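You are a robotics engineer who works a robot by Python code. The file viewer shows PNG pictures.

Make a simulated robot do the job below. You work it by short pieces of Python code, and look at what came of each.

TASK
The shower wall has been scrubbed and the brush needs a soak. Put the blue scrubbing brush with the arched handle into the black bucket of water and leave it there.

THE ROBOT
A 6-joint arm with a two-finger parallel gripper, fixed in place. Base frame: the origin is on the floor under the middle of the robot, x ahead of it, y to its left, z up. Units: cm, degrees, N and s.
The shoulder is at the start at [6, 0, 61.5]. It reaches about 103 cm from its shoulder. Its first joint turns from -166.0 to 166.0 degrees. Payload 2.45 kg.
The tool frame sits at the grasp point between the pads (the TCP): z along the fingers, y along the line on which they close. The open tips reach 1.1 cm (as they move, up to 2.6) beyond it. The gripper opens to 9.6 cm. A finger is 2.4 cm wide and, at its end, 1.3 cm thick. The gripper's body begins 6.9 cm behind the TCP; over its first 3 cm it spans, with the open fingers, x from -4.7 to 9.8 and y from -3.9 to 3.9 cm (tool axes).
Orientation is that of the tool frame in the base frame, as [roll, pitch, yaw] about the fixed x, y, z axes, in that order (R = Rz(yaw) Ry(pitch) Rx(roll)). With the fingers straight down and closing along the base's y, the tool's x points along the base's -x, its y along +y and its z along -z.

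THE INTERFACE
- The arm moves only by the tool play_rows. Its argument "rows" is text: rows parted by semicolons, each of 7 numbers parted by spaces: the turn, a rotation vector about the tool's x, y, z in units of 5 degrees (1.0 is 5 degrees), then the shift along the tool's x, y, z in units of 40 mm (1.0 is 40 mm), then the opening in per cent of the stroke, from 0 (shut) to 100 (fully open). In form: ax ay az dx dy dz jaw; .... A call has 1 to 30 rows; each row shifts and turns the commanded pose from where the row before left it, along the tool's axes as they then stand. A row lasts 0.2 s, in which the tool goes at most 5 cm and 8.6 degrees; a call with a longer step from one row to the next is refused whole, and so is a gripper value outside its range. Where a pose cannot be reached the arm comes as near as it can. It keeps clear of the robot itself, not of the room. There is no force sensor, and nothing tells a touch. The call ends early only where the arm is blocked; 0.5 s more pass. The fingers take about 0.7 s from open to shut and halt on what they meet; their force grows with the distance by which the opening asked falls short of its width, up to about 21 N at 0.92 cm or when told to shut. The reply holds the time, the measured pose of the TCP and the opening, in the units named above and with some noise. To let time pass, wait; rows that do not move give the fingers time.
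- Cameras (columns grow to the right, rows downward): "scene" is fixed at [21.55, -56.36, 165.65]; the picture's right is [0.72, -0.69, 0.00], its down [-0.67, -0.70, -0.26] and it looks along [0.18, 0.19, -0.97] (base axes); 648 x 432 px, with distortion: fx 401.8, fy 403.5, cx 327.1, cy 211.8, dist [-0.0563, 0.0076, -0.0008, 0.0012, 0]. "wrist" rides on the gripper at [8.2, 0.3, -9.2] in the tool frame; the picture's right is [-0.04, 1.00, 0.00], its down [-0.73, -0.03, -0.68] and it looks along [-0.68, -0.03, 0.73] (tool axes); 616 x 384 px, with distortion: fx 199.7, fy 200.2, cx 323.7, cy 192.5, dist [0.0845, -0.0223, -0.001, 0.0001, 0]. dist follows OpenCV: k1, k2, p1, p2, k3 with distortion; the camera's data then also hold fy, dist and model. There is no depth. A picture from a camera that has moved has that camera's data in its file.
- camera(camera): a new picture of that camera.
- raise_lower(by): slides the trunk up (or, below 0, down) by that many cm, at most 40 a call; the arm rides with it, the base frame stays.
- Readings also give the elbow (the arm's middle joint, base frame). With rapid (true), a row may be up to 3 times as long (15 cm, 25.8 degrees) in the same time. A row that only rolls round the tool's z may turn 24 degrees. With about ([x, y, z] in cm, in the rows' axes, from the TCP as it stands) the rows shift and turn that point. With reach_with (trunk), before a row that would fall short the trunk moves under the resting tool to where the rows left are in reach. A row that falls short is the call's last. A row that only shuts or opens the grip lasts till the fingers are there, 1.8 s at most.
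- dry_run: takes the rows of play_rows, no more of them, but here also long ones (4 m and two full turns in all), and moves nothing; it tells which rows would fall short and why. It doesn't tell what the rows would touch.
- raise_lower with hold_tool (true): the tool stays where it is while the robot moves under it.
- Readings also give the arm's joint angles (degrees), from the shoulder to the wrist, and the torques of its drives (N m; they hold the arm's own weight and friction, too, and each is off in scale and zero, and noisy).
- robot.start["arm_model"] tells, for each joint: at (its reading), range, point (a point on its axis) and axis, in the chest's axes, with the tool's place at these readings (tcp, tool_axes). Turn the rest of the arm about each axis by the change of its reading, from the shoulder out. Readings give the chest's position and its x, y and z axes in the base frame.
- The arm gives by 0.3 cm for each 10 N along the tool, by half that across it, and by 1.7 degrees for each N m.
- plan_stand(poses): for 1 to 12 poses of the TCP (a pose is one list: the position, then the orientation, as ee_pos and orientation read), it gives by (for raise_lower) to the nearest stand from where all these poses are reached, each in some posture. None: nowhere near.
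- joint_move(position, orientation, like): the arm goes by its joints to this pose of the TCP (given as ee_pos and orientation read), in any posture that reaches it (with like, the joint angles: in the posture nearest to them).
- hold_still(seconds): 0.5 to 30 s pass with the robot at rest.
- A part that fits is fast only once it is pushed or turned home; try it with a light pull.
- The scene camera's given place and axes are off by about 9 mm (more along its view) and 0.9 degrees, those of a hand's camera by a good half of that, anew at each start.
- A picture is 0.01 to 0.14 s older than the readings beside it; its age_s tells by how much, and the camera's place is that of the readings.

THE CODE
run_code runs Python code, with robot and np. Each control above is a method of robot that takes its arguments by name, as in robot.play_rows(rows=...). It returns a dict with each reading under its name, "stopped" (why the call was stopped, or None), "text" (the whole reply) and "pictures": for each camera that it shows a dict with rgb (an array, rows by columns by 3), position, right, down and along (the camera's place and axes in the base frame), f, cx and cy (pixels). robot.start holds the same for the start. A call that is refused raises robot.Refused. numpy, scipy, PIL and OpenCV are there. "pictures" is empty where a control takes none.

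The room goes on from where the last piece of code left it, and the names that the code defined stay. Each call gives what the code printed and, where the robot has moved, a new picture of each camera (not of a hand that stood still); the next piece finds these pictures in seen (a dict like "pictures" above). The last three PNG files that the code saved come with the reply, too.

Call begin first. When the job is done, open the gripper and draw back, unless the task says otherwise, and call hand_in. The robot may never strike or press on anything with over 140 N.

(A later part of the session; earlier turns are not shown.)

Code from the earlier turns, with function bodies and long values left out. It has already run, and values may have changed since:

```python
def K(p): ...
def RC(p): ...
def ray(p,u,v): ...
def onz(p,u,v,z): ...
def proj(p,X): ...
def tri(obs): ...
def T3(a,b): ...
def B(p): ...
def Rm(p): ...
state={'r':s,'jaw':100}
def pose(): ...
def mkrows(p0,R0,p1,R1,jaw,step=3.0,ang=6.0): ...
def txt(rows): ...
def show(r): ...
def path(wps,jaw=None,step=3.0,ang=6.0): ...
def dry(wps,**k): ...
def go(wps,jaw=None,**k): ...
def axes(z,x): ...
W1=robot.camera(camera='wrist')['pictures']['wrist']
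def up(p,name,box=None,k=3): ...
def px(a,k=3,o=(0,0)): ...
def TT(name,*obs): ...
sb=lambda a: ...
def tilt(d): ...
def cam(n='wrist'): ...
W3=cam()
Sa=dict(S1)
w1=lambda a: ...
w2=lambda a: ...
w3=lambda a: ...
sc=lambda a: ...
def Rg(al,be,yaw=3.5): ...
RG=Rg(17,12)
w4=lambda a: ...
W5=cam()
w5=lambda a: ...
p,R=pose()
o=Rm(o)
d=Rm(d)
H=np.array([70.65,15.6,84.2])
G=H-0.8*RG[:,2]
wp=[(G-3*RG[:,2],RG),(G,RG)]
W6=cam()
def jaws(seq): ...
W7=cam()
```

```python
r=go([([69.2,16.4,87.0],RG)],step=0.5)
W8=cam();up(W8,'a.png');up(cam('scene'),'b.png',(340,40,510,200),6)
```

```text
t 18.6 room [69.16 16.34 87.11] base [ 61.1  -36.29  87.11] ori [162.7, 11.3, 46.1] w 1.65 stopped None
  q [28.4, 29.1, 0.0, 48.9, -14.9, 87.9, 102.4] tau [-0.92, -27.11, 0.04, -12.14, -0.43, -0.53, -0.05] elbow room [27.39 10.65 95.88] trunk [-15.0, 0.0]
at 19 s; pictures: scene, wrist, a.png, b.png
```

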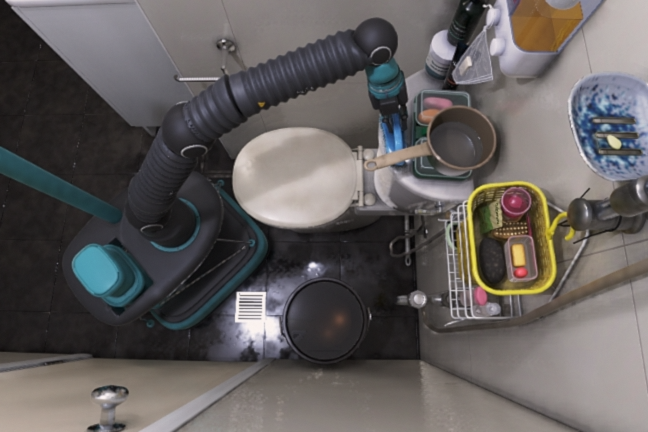

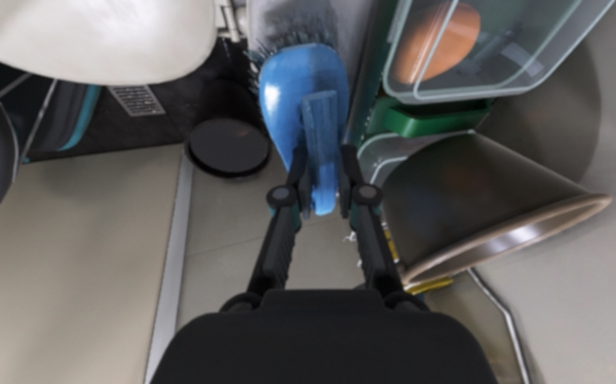

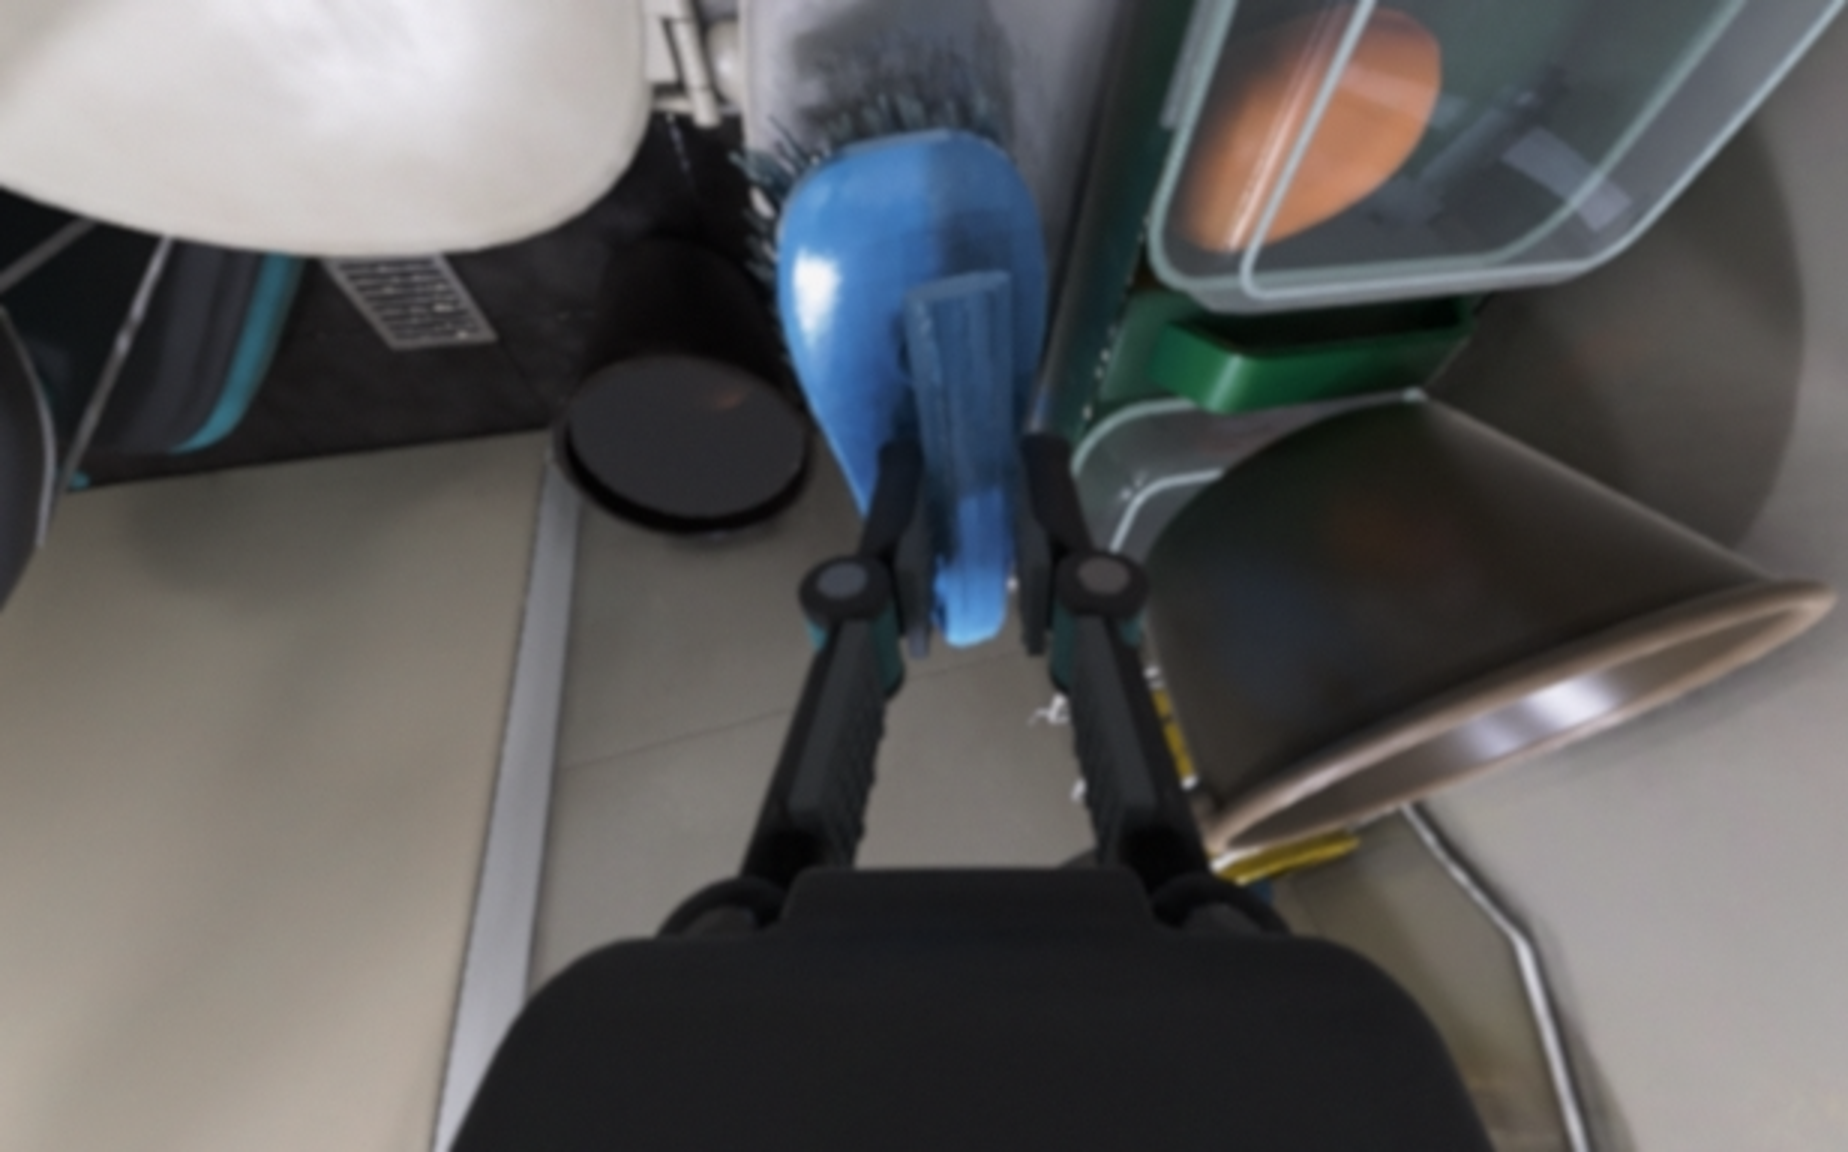

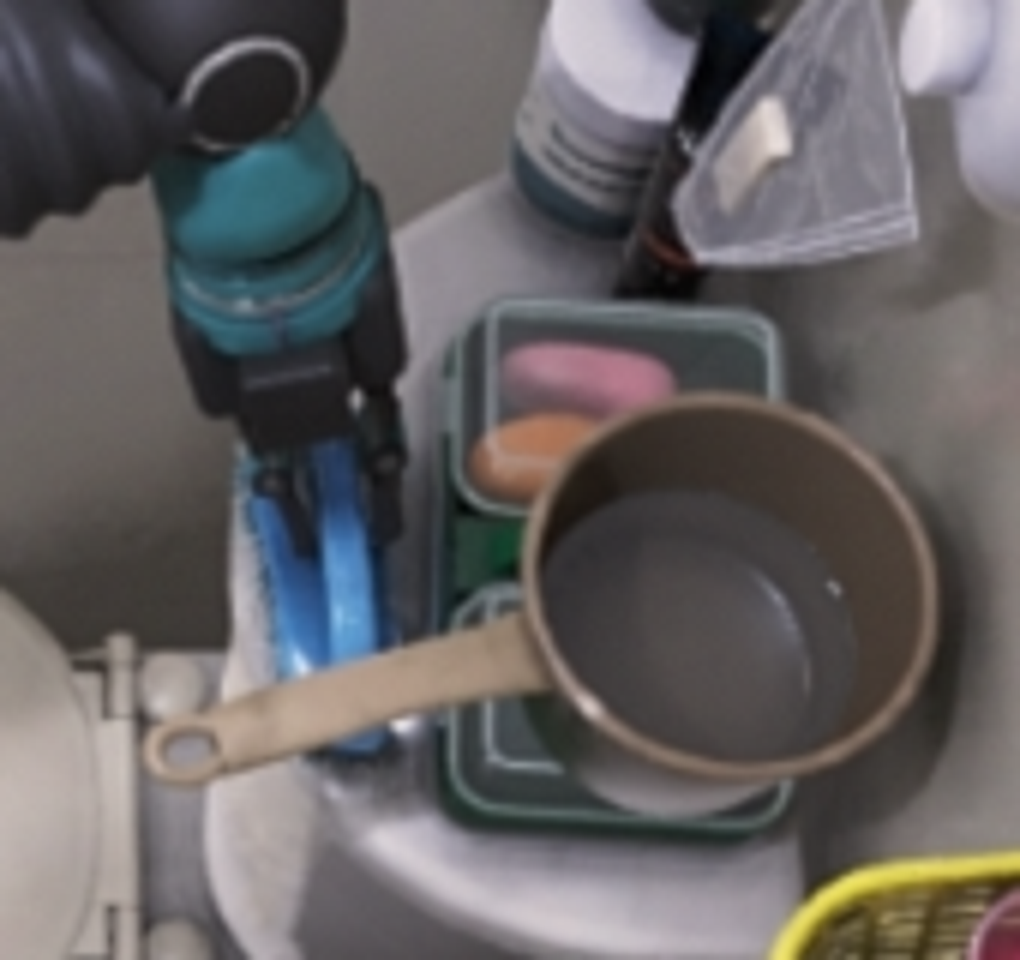

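```python
r=go([([62,17.5,87.0],RG),([48,17,86],RG)],step=1.5)
print(r['gripper_width'])
wp=[([48,-12,78],RG),([52,-24,58],RG)]
d=dry(wp)
if 1.4<r['gripper_width']<1.9 and 'every row' in d['text']:
    r=go(wp,step=2.5)
W9=cam();up(W9,'a.png')
```

```text
t 22.0 room [48.1  16.9  86.01] base [ 46.34 -21.25  86.01] ori [162.5, 11.2, 45.8] w 1.65 stopped None
  q [19.4, -2.3, 0.0, 93.0, -17.6, 78.1, 115.2] tau [-0.14, -12.24, 0.09, -12.33, -0.37, -0.33, -0.14] elbow room [  6.58   5.26 103.16] trunk [-15.0, 0.0]
1.65
every row is in reach
t 26.9 room [ 52.02 -24.04  58.18] base [ 20.72 -53.43  58.18] ori [162.6, 11.6, 45.7] w 1.65 stopped None
  q [74.2, 16.2, 0.0, 113.6, -2.2, 29.3, 60.0] tau [-0.51, -19.89, 0.18, -11.21, -0.06, -0.58, -0.06] elbow room [ 17.79  -3.16 100.24] trunk [-15.0, 0.0]
at 27 s; pictures: scene, wrist, a.png
```

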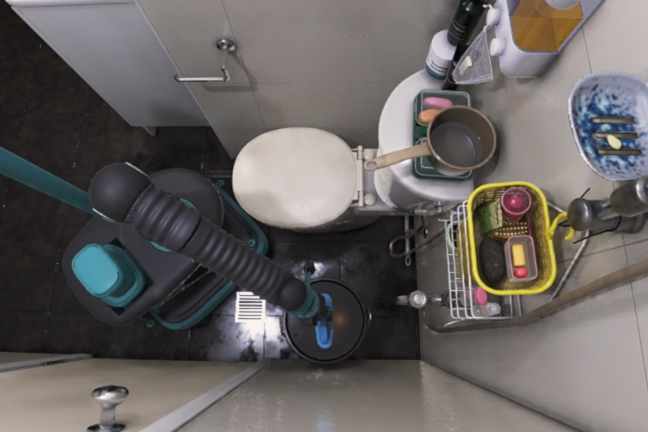

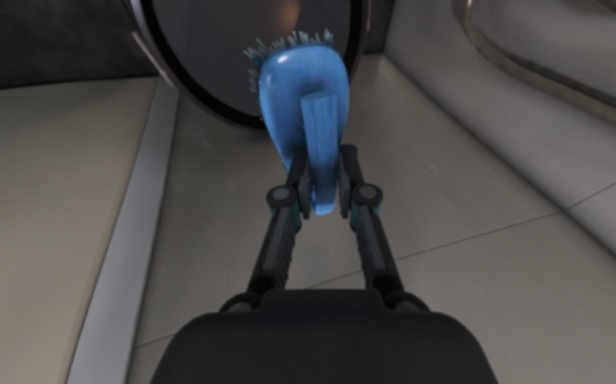

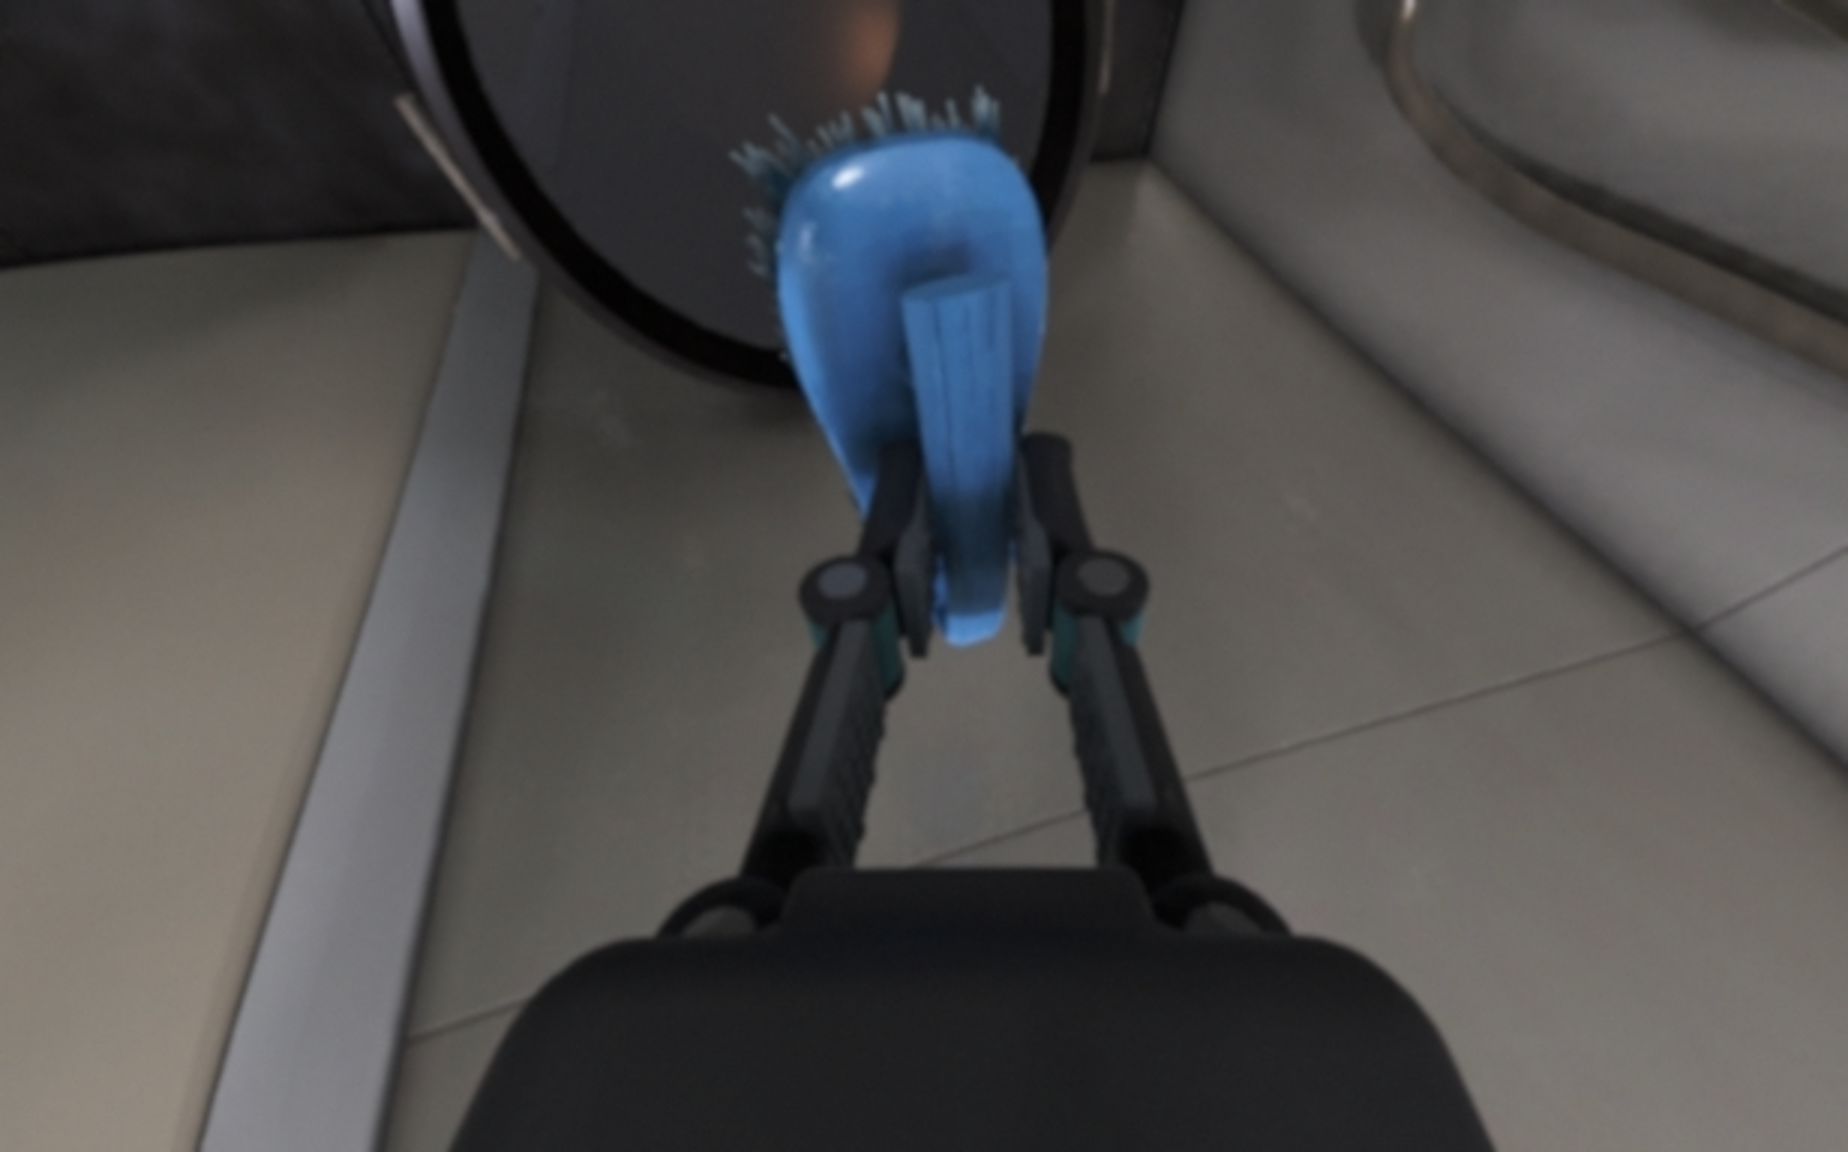

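```python
def gam(p,g=0.5):
    q=dict(p);q['rgb']=(255*(p['rgb']/255.)**g).astype(np.uint8);return q
up(gam(Sa),'a.png',(270,265,385,375),9)
up(gam(W1),'b.png',(165,0,290,125),8)
up(gam(W9),'c.png',(110,0,400,150),5)
```

```text
at 27 s; pictures: a.png, b.png, c.png
```

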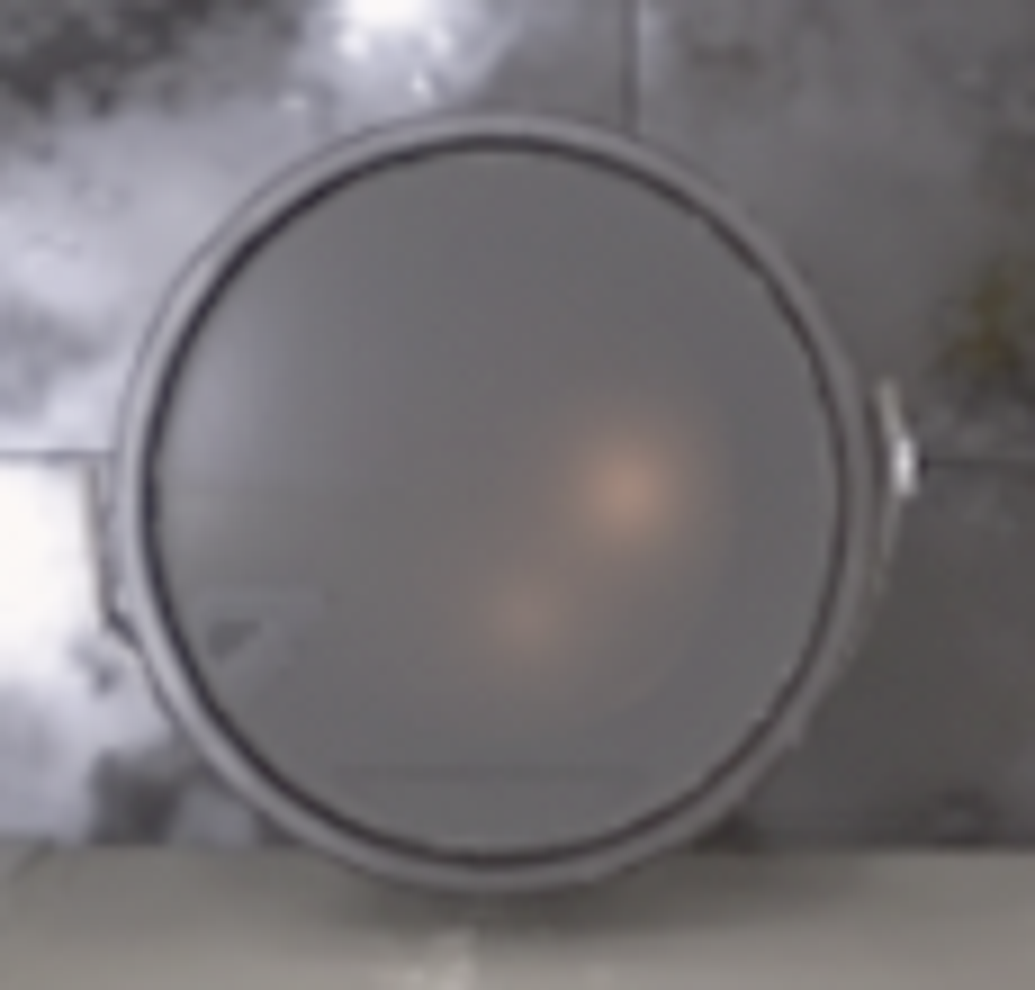

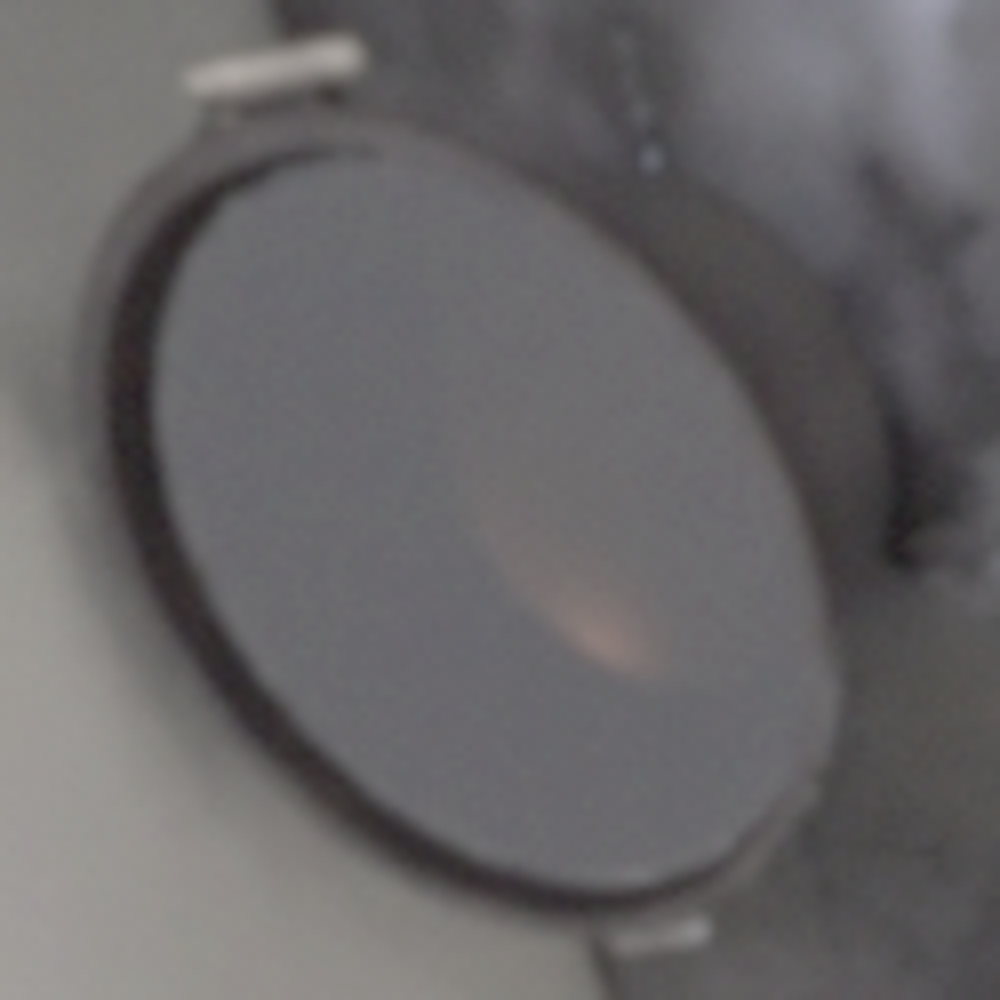

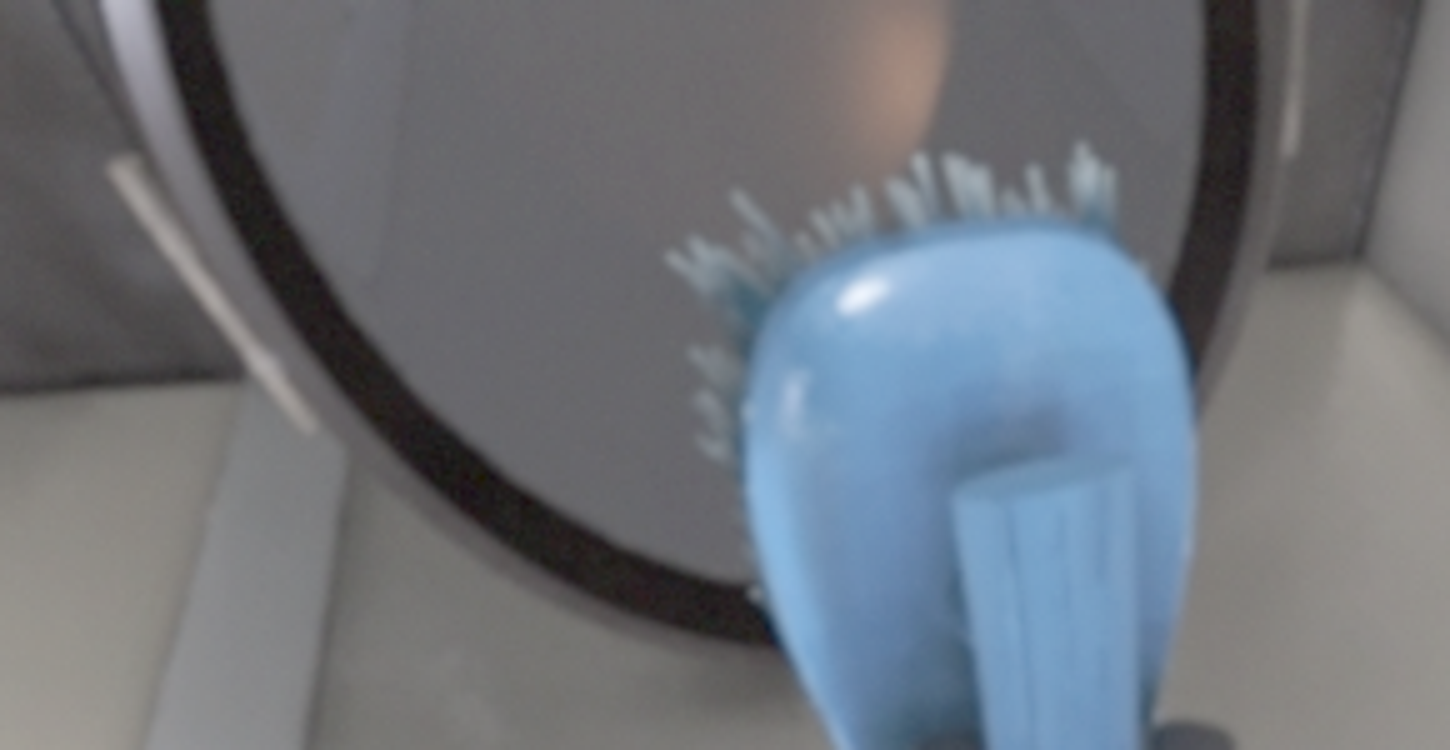

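```python
from scipy.optimize import least_squares
def fit(obs):
    def f(x): return [np.linalg.norm(Rm(onz(p,*uv,x[2]))[:2]-x[:2])-x[3] for p,uv in obs]
    r=least_squares(f,[53,-26,24,13]);print(r.x,np.std(r.fun));return r.x
A=lambda l:[(Sa,px(a,9,(270,265))) for a in l];Bb=lambda l:[(W1,px(a,8,(165,0))) for a in l];C=lambda l:[(W9,px(a,5,(110,0))) for a in l]
wat=fit(A([(495,152),(158,500),(495,850),(835,500),(262,250),(740,262),(255,745),(735,745)])+Bb([(157,400),(220,205),(200,590),(300,745),(450,855),(600,887),(720,855)])+C([(210,10),(270,200),(400,380),(560,510),(720,582),(1203,20),(1195,190),(1172,280)]))
rim=fit(A([(495,135),(140,500),(495,868),(850,500),(248,238),(752,250),(243,757),(748,757)])+Bb([(107,400),(180,200),(150,580),(270,760),(440,880),(600,912),(720,880)])+C([(160,10),(225,220),(360,410),(540,565),(720,642),(1256,20),(1250,190),(1215,350)]))
```

```text
[ 52.79 -25.76  28.26  12.63] 0.5938709204785876
[ 52.72 -25.64  31.41  12.93] 0.6935207985522043
at 27 s; pictures: none, as the robot has not moved
```

```python
def fit2(so,wo):
    def f(x): return [np.linalg.norm(Rm(onz(p,*uv,x[2]))[:2]-x[:2]-x[4:6])-x[3] for p,uv in so]+[np.linalg.norm(Rm(onz(p,*uv,x[2]))[:2]-x[:2])-x[3] for p,uv in wo]
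    r=least_squares(f,[53,-26,24,13,0,0]);print(r.x,np.std(r.fun));return r.x
wat=fit2(A([(495,152),(158,500),(495,850),(835,500),(262,250),(740,262),(255,745),(735,745)]),Bb([(157,400),(220,205),(200,590),(300,745),(450,855),(600,887),(720,855)])+C([(210,10),(270,200),(400,380),(560,510),(720,582),(1203,20),(1195,190),(1172,280)]))
rim=fit2(A([(495,135),(140,500),(495,868),(850,500),(248,238),(752,250),(243,757),(748,757)]),Bb([(107,400),(180,200),(150,580),(270,760),(440,880),(600,912),(720,880)])+C([(160,10),(225,220),(360,410),(540,565),(720,642),(1256,20),(1250,190),(1215,350)]))
RB=Rg(7,5)
wp=[([53,-24.5,44],RB)]
dry(wp+[([53,-24.5,28],RB)]);r=go(wp,step=2)
W10=cam();up(gam(W10,.6),'a.png')
```

```text
[ 52.25 -25.25  29.48  12.38   1.58  -0.41] 0.2829187670395101
[ 52.13 -24.93  32.83  12.63   1.69  -0.71] 0.405057364871478
every row is in reach
t 29.0 room [ 52.85 -24.51  43.88] base [ 20.99 -54.34  43.88] ori [172.9, 5.4, 49.1] w 1.65 stopped None
  q [74.4, 33.7, 0.0, 108.8, -1.2, 28.6, 57.2] tau [-0.77, -25.87, 0.0, -8.89, -0.06, -0.31, -0.06] elbow room [27.3  -9.07 93.92] trunk [-15.0, 0.0]
at 29 s; pictures: scene, wrist, a.png
```

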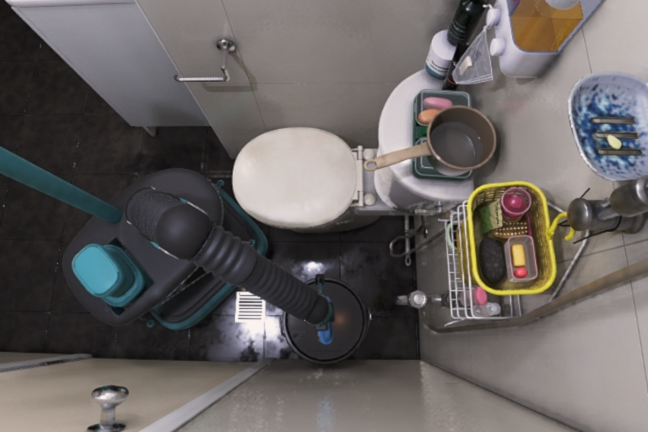

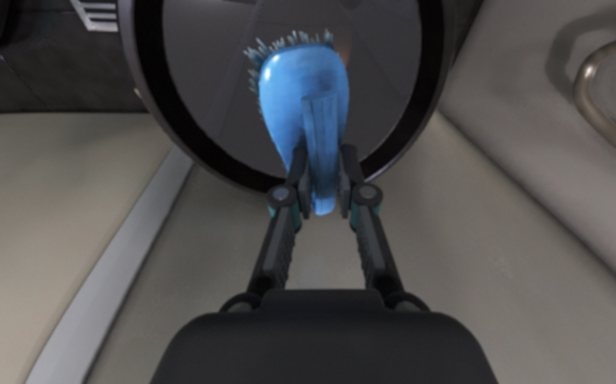

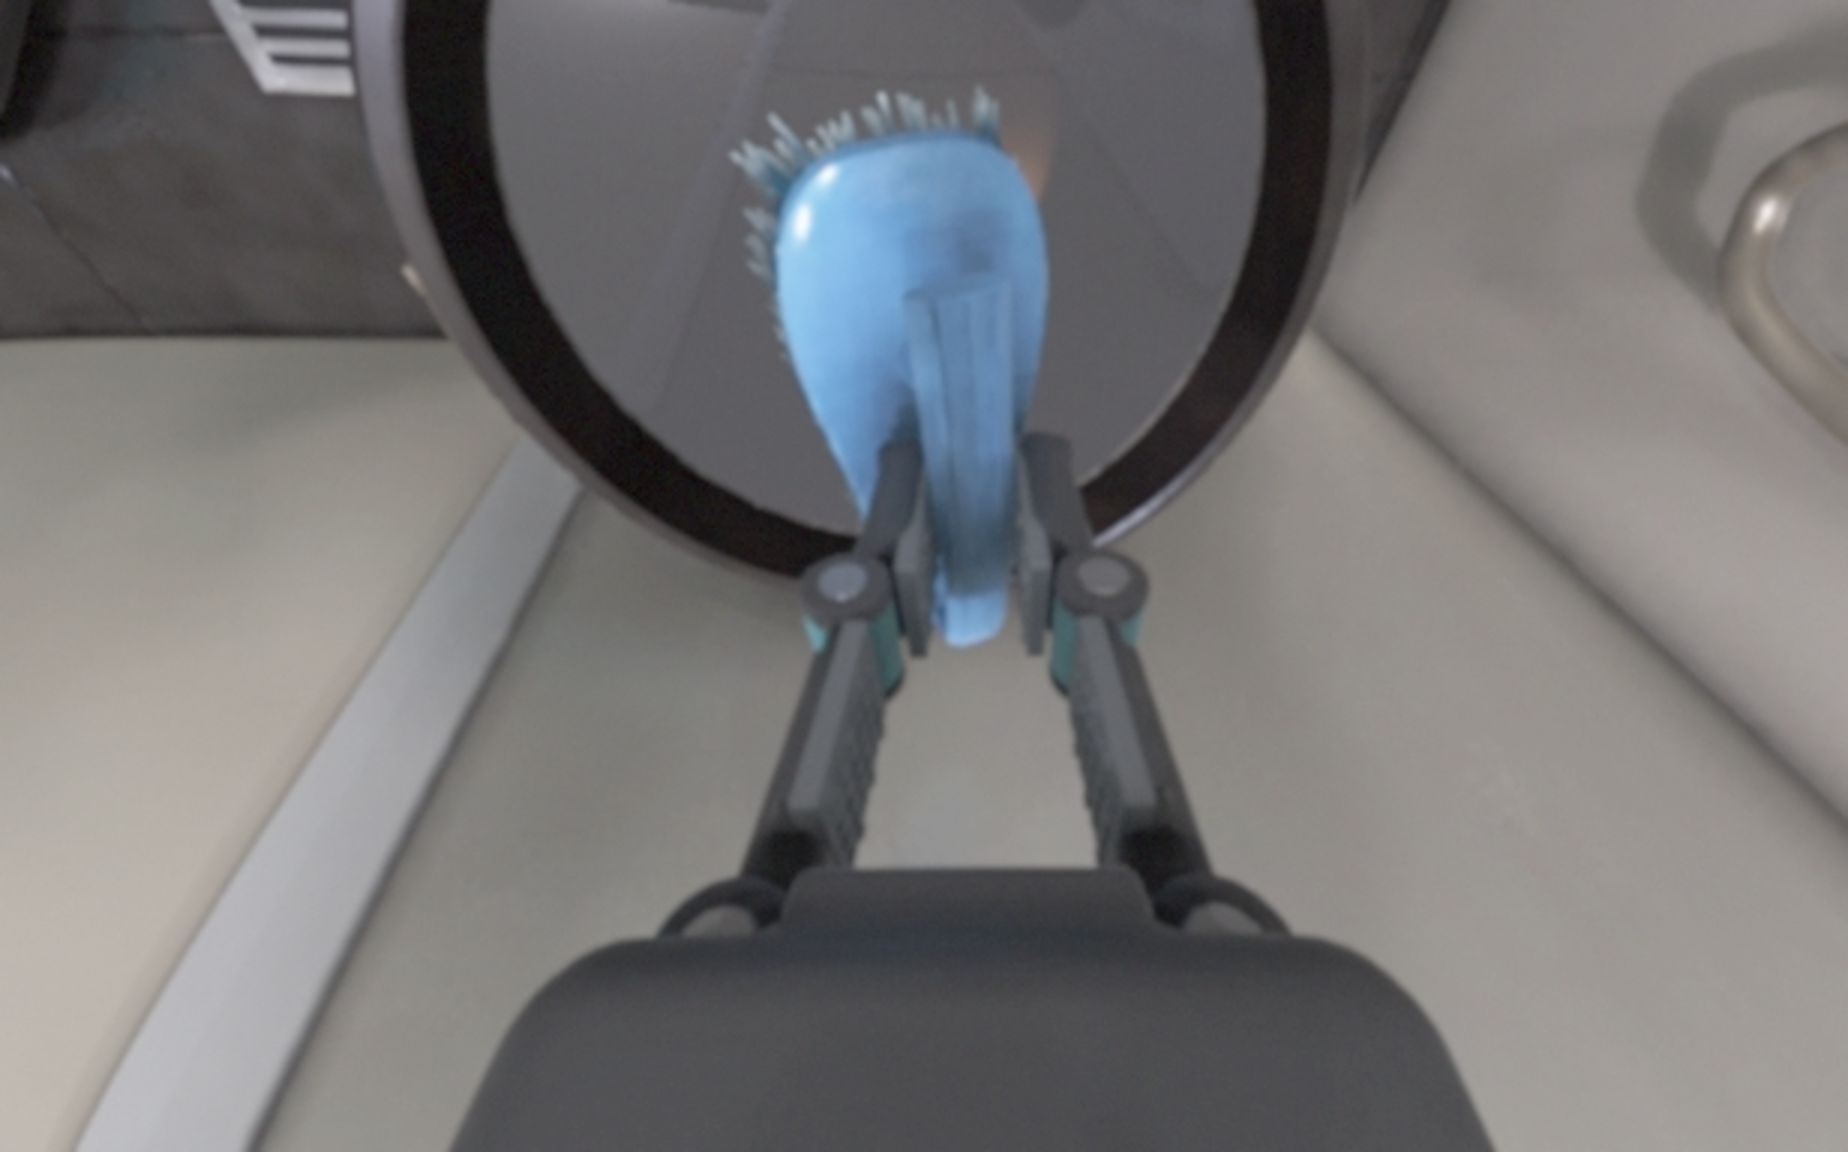

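```python
D=lambda l:[(W10,px(a)) for a in l]
wat=fit2(A([(495,152),(158,500),(495,850),(835,500),(262,250),(740,262),(255,745),(735,745)]),C([(210,10),(270,200),(400,380),(560,510),(720,582),(1203,20),(1195,190),(1172,280)])+D([(487,20),(495,180),(560,330),(680,462),(840,533),(1100,475),(1200,355),(1258,200),(1262,40)]))
rim=fit2(A([(495,135),(140,500),(495,868),(850,500),(248,238),(752,250),(243,757),(748,757)]),C([(160,10),(225,220),(360,410),(540,565),(720,642),(1256,20),(1250,190),(1215,350)])+D([(403,20),(420,180),(490,350),(620,490),(790,575),(1110,525),(1240,400),(1315,230),(1330,40)]))
```

```text
[ 52.44 -25.03  30.    12.32   1.39  -0.63] 0.0879033613910872
[ 52.42 -24.96  33.27  12.62   1.39  -0.68] 0.11363194806500432
at 29 s; pictures: none, as the robot has not moved
```

```python
r=go([([52.7,-23.9,38.5],RB)],step=1.5)
r=go([([52.7,-23.9,33.5],RB)],step=0.6)
W11=cam();up(gam(W11,.7),'a.png');up(gam(cam('scene'),.7),'b.png',(260,250,400,380),7)
```

```text
t 30.2 room [ 52.81 -23.85  38.47] base [ 21.42 -53.84  38.47] ori [173.0, 4.8, 49.0] w 1.65 stopped None
  q [73.9, 39.2, 0.0, 109.7, -0.5, 22.5, 57.3] tau [-0.33, -27.19, 0.18, -8.05, 0.08, -0.34, -0.14] elbow room [ 29.57 -10.47  91.23] trunk [-15.0, 0.0]
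t 32.5 room [ 52.57 -24.12  33.51] base [ 21.06 -53.87  33.51] ori [172.8, 4.9, 49.0] w 1.65 stopped None
  q [74.2, 44.8, 0.0, 109.2, -0.6, 17.3, 56.9] tau [-0.79, -26.5, 0.23, -7.06, -0.03, -0.17, -0.05] elbow room [ 31.99 -12.26  88.4 ] trunk [-15.0, 0.0]
at 33 s; pictures: scene, wrist, a.png, b.png
```

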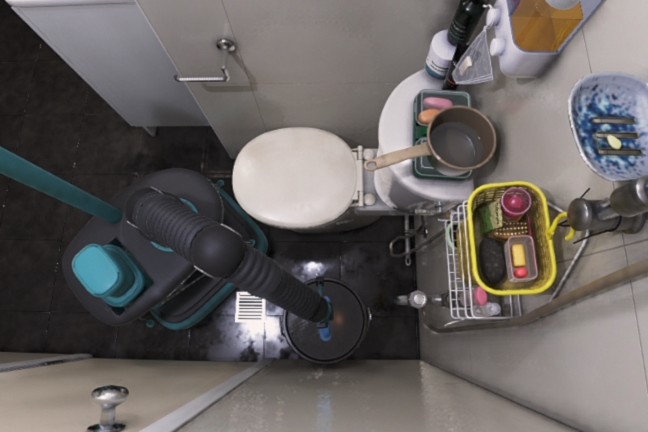

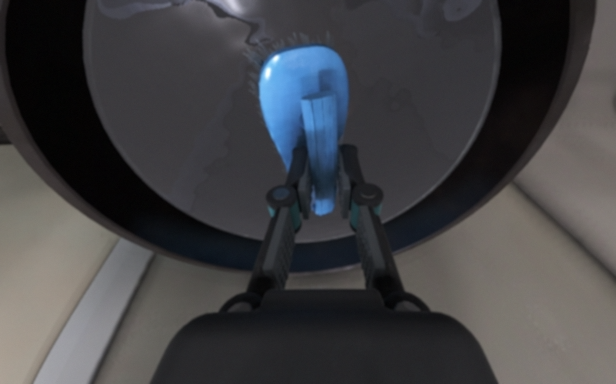

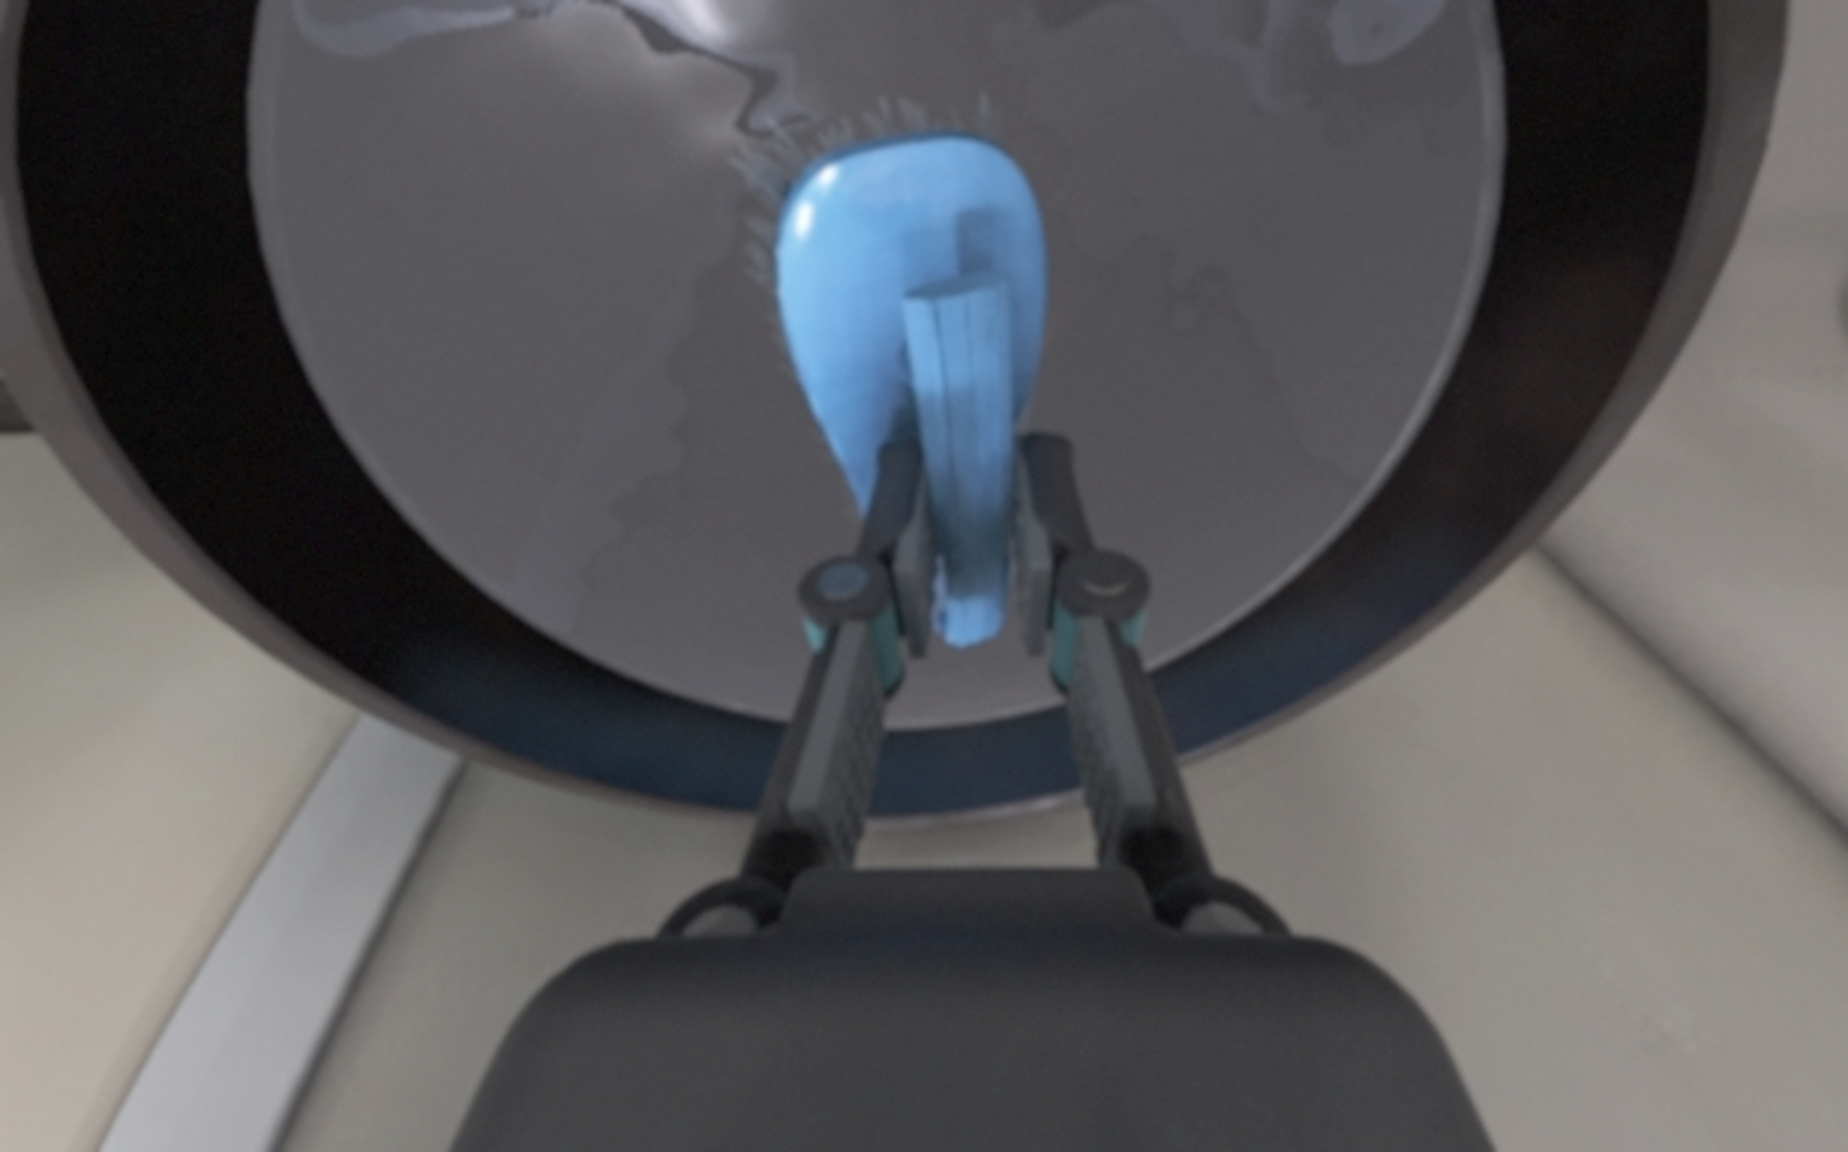

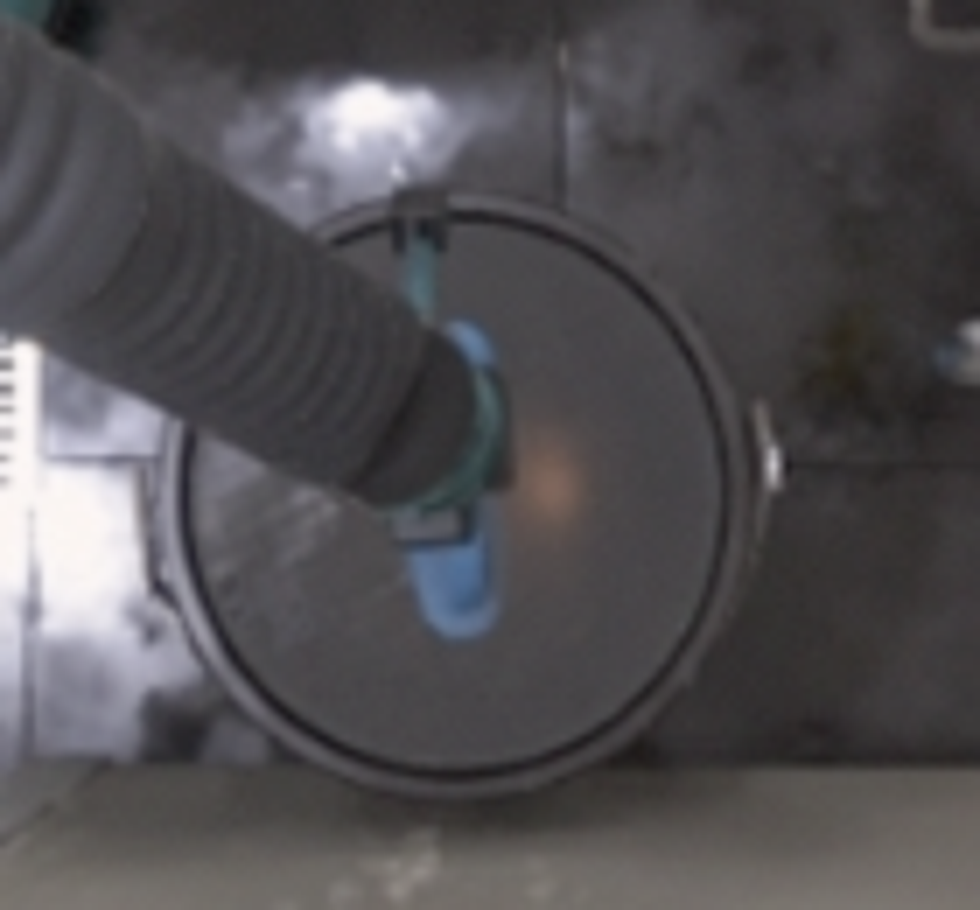

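```python
jaws([14,20,30,50,70,70])
r=robot.hold_still(seconds=2);state['r']=r
up(gam(cam(),.7),'a.png')
```

```text
t 34.3 room [ 52.58 -24.14  33.54] base [ 21.06 -53.89  33.54] ori [172.9, 4.9, 49.0] w 6.7 stopped None
  q [74.2, 44.8, 0.0, 109.2, -0.6, 17.5, 57.0] tau [-0.49, -27.31, 0.08, -6.62, 0.01, -0.3, -0.11] elbow room [ 31.99 -12.26  88.4 ] trunk [-15.0, 0.0]
at 36 s; pictures: scene, wrist, a.png
```

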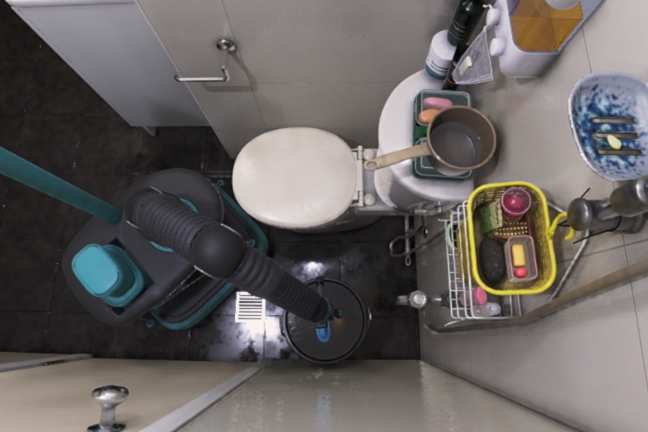

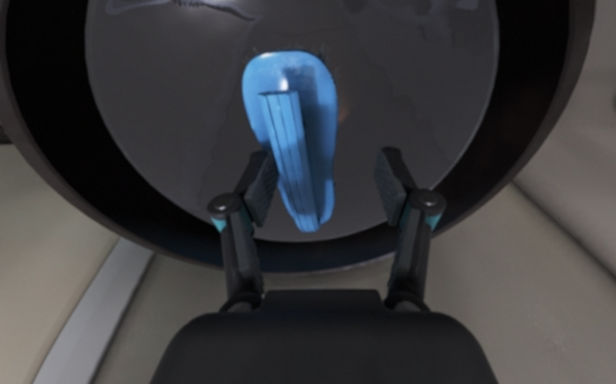

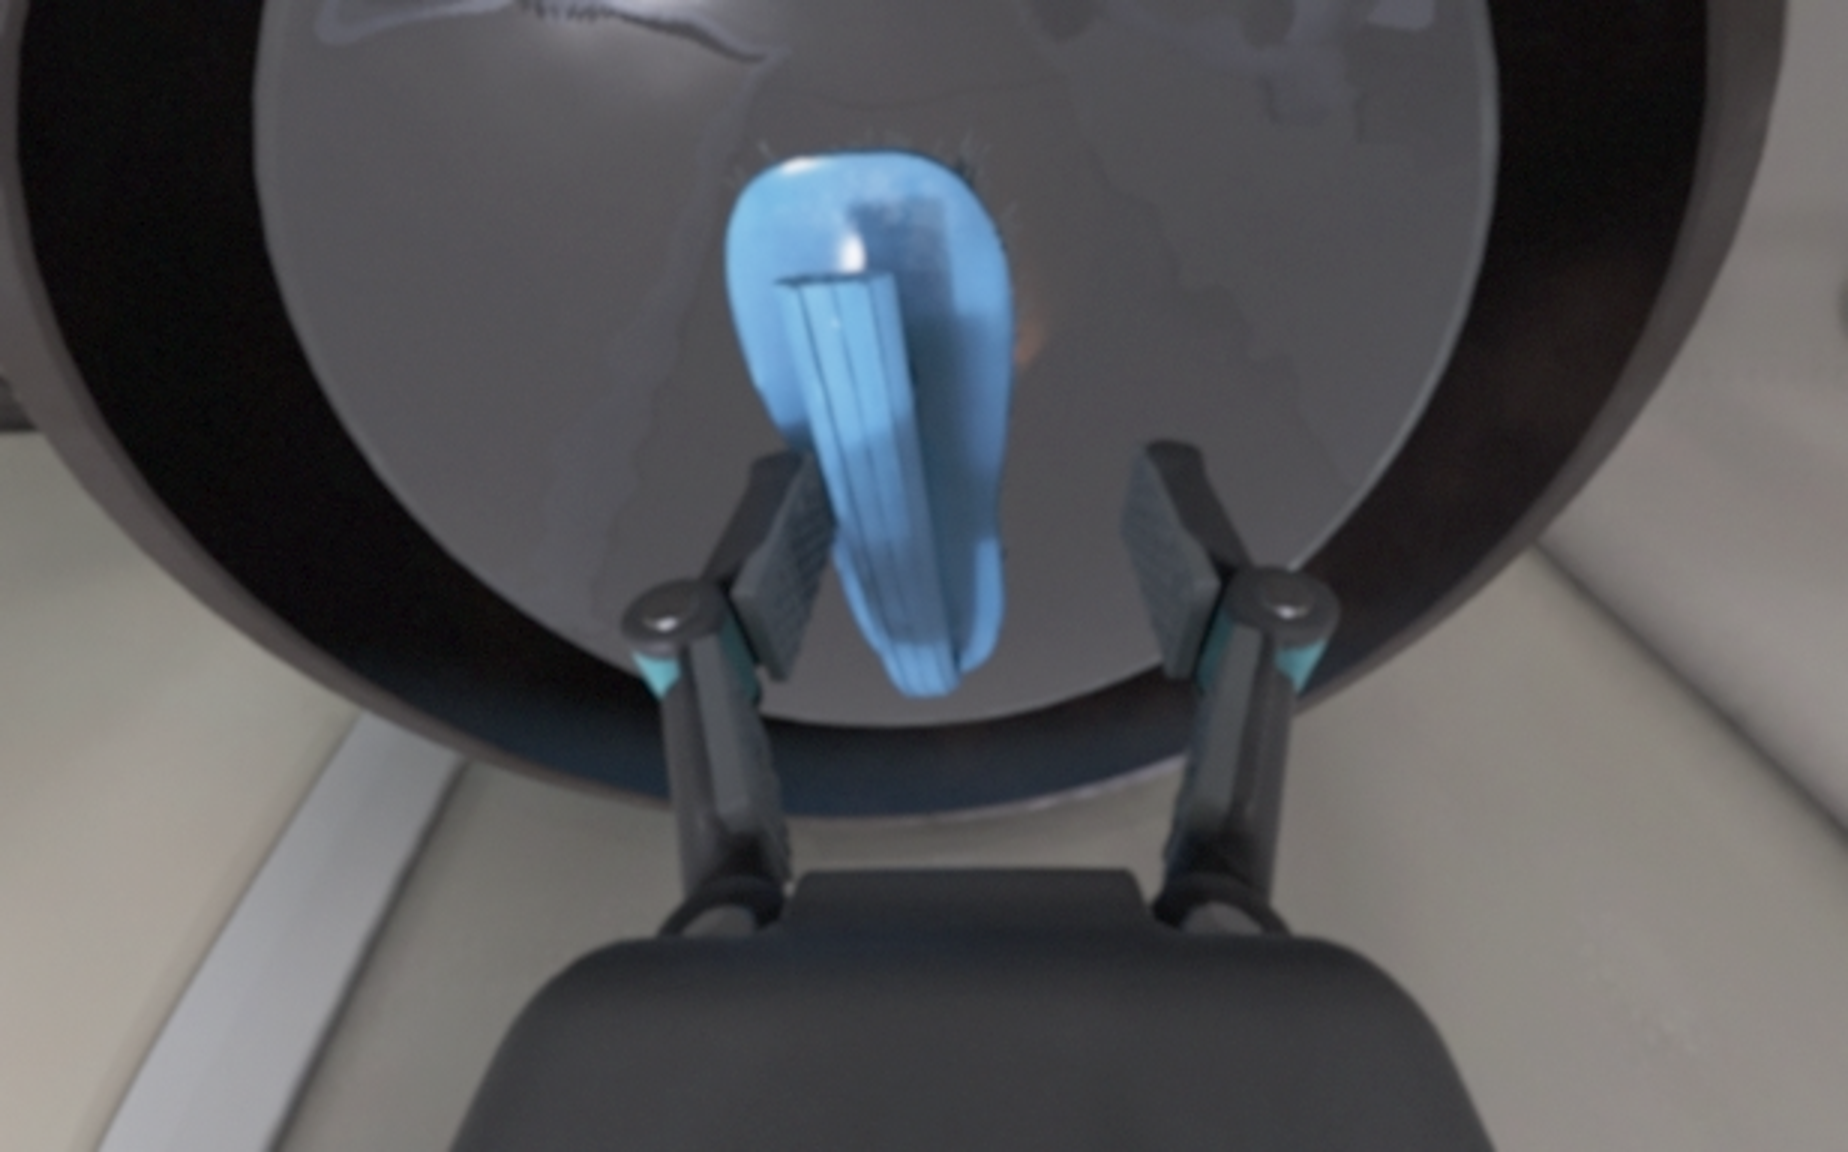

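```python
jaws([100])
r=go([([52.6,-24,38],RB)],step=0.8)
up(gam(cam(),.7),'a.png',k=2)
r=go([([52.6,-22,48],RB)],step=1.5)
r=robot.hold_still(seconds=3);state['r']=r
up(gam(cam(),.7),'b.png',k=2)
```

```text
t 37.1 room [ 52.59 -24.09  33.51] base [ 21.09 -53.86  33.51] ori [173.0, 4.8, 48.9] w 9.58 stopped None
  q [74.2, 44.9, 0.0, 109.2, -0.6, 17.5, 57.0] tau [-0.45, -27.26, 0.1, -6.93, 0.04, -0.31, -0.11] elbow room [ 32.01 -12.06  88.29] trunk [-15.0, 0.0]
t 38.8 room [ 52.53 -23.85  37.9 ] base [ 21.22 -53.65  37.9 ] ori [173.0, 4.8, 48.9] w 9.58 stopped None
  q [74.0, 39.6, 0.0, 110.0, -0.6, 21.9, 57.1] tau [0.19, -26.57, 0.05, -7.65, 0.08, -0.24, -0.18] elbow room [ 29.91 -10.66  91.06] trunk [-15.0, 0.0]
t 40.7 room [ 52.58 -22.12  48.09] base [ 22.46 -52.44  48.09] ori [173.0, 4.9, 49.0] w 9.58 stopped None
  q [72.5, 28.4, 0.0, 110.3, -0.8, 32.8, 58.9] tau [-1.14, -23.55, 0.23, -8.8, 0.08, -0.28, -0.06] elbow room [24.89 -7.22 96.22] trunk [-15.0, 0.0]
at 44 s; pictures: scene, wrist, a.png, b.png
```

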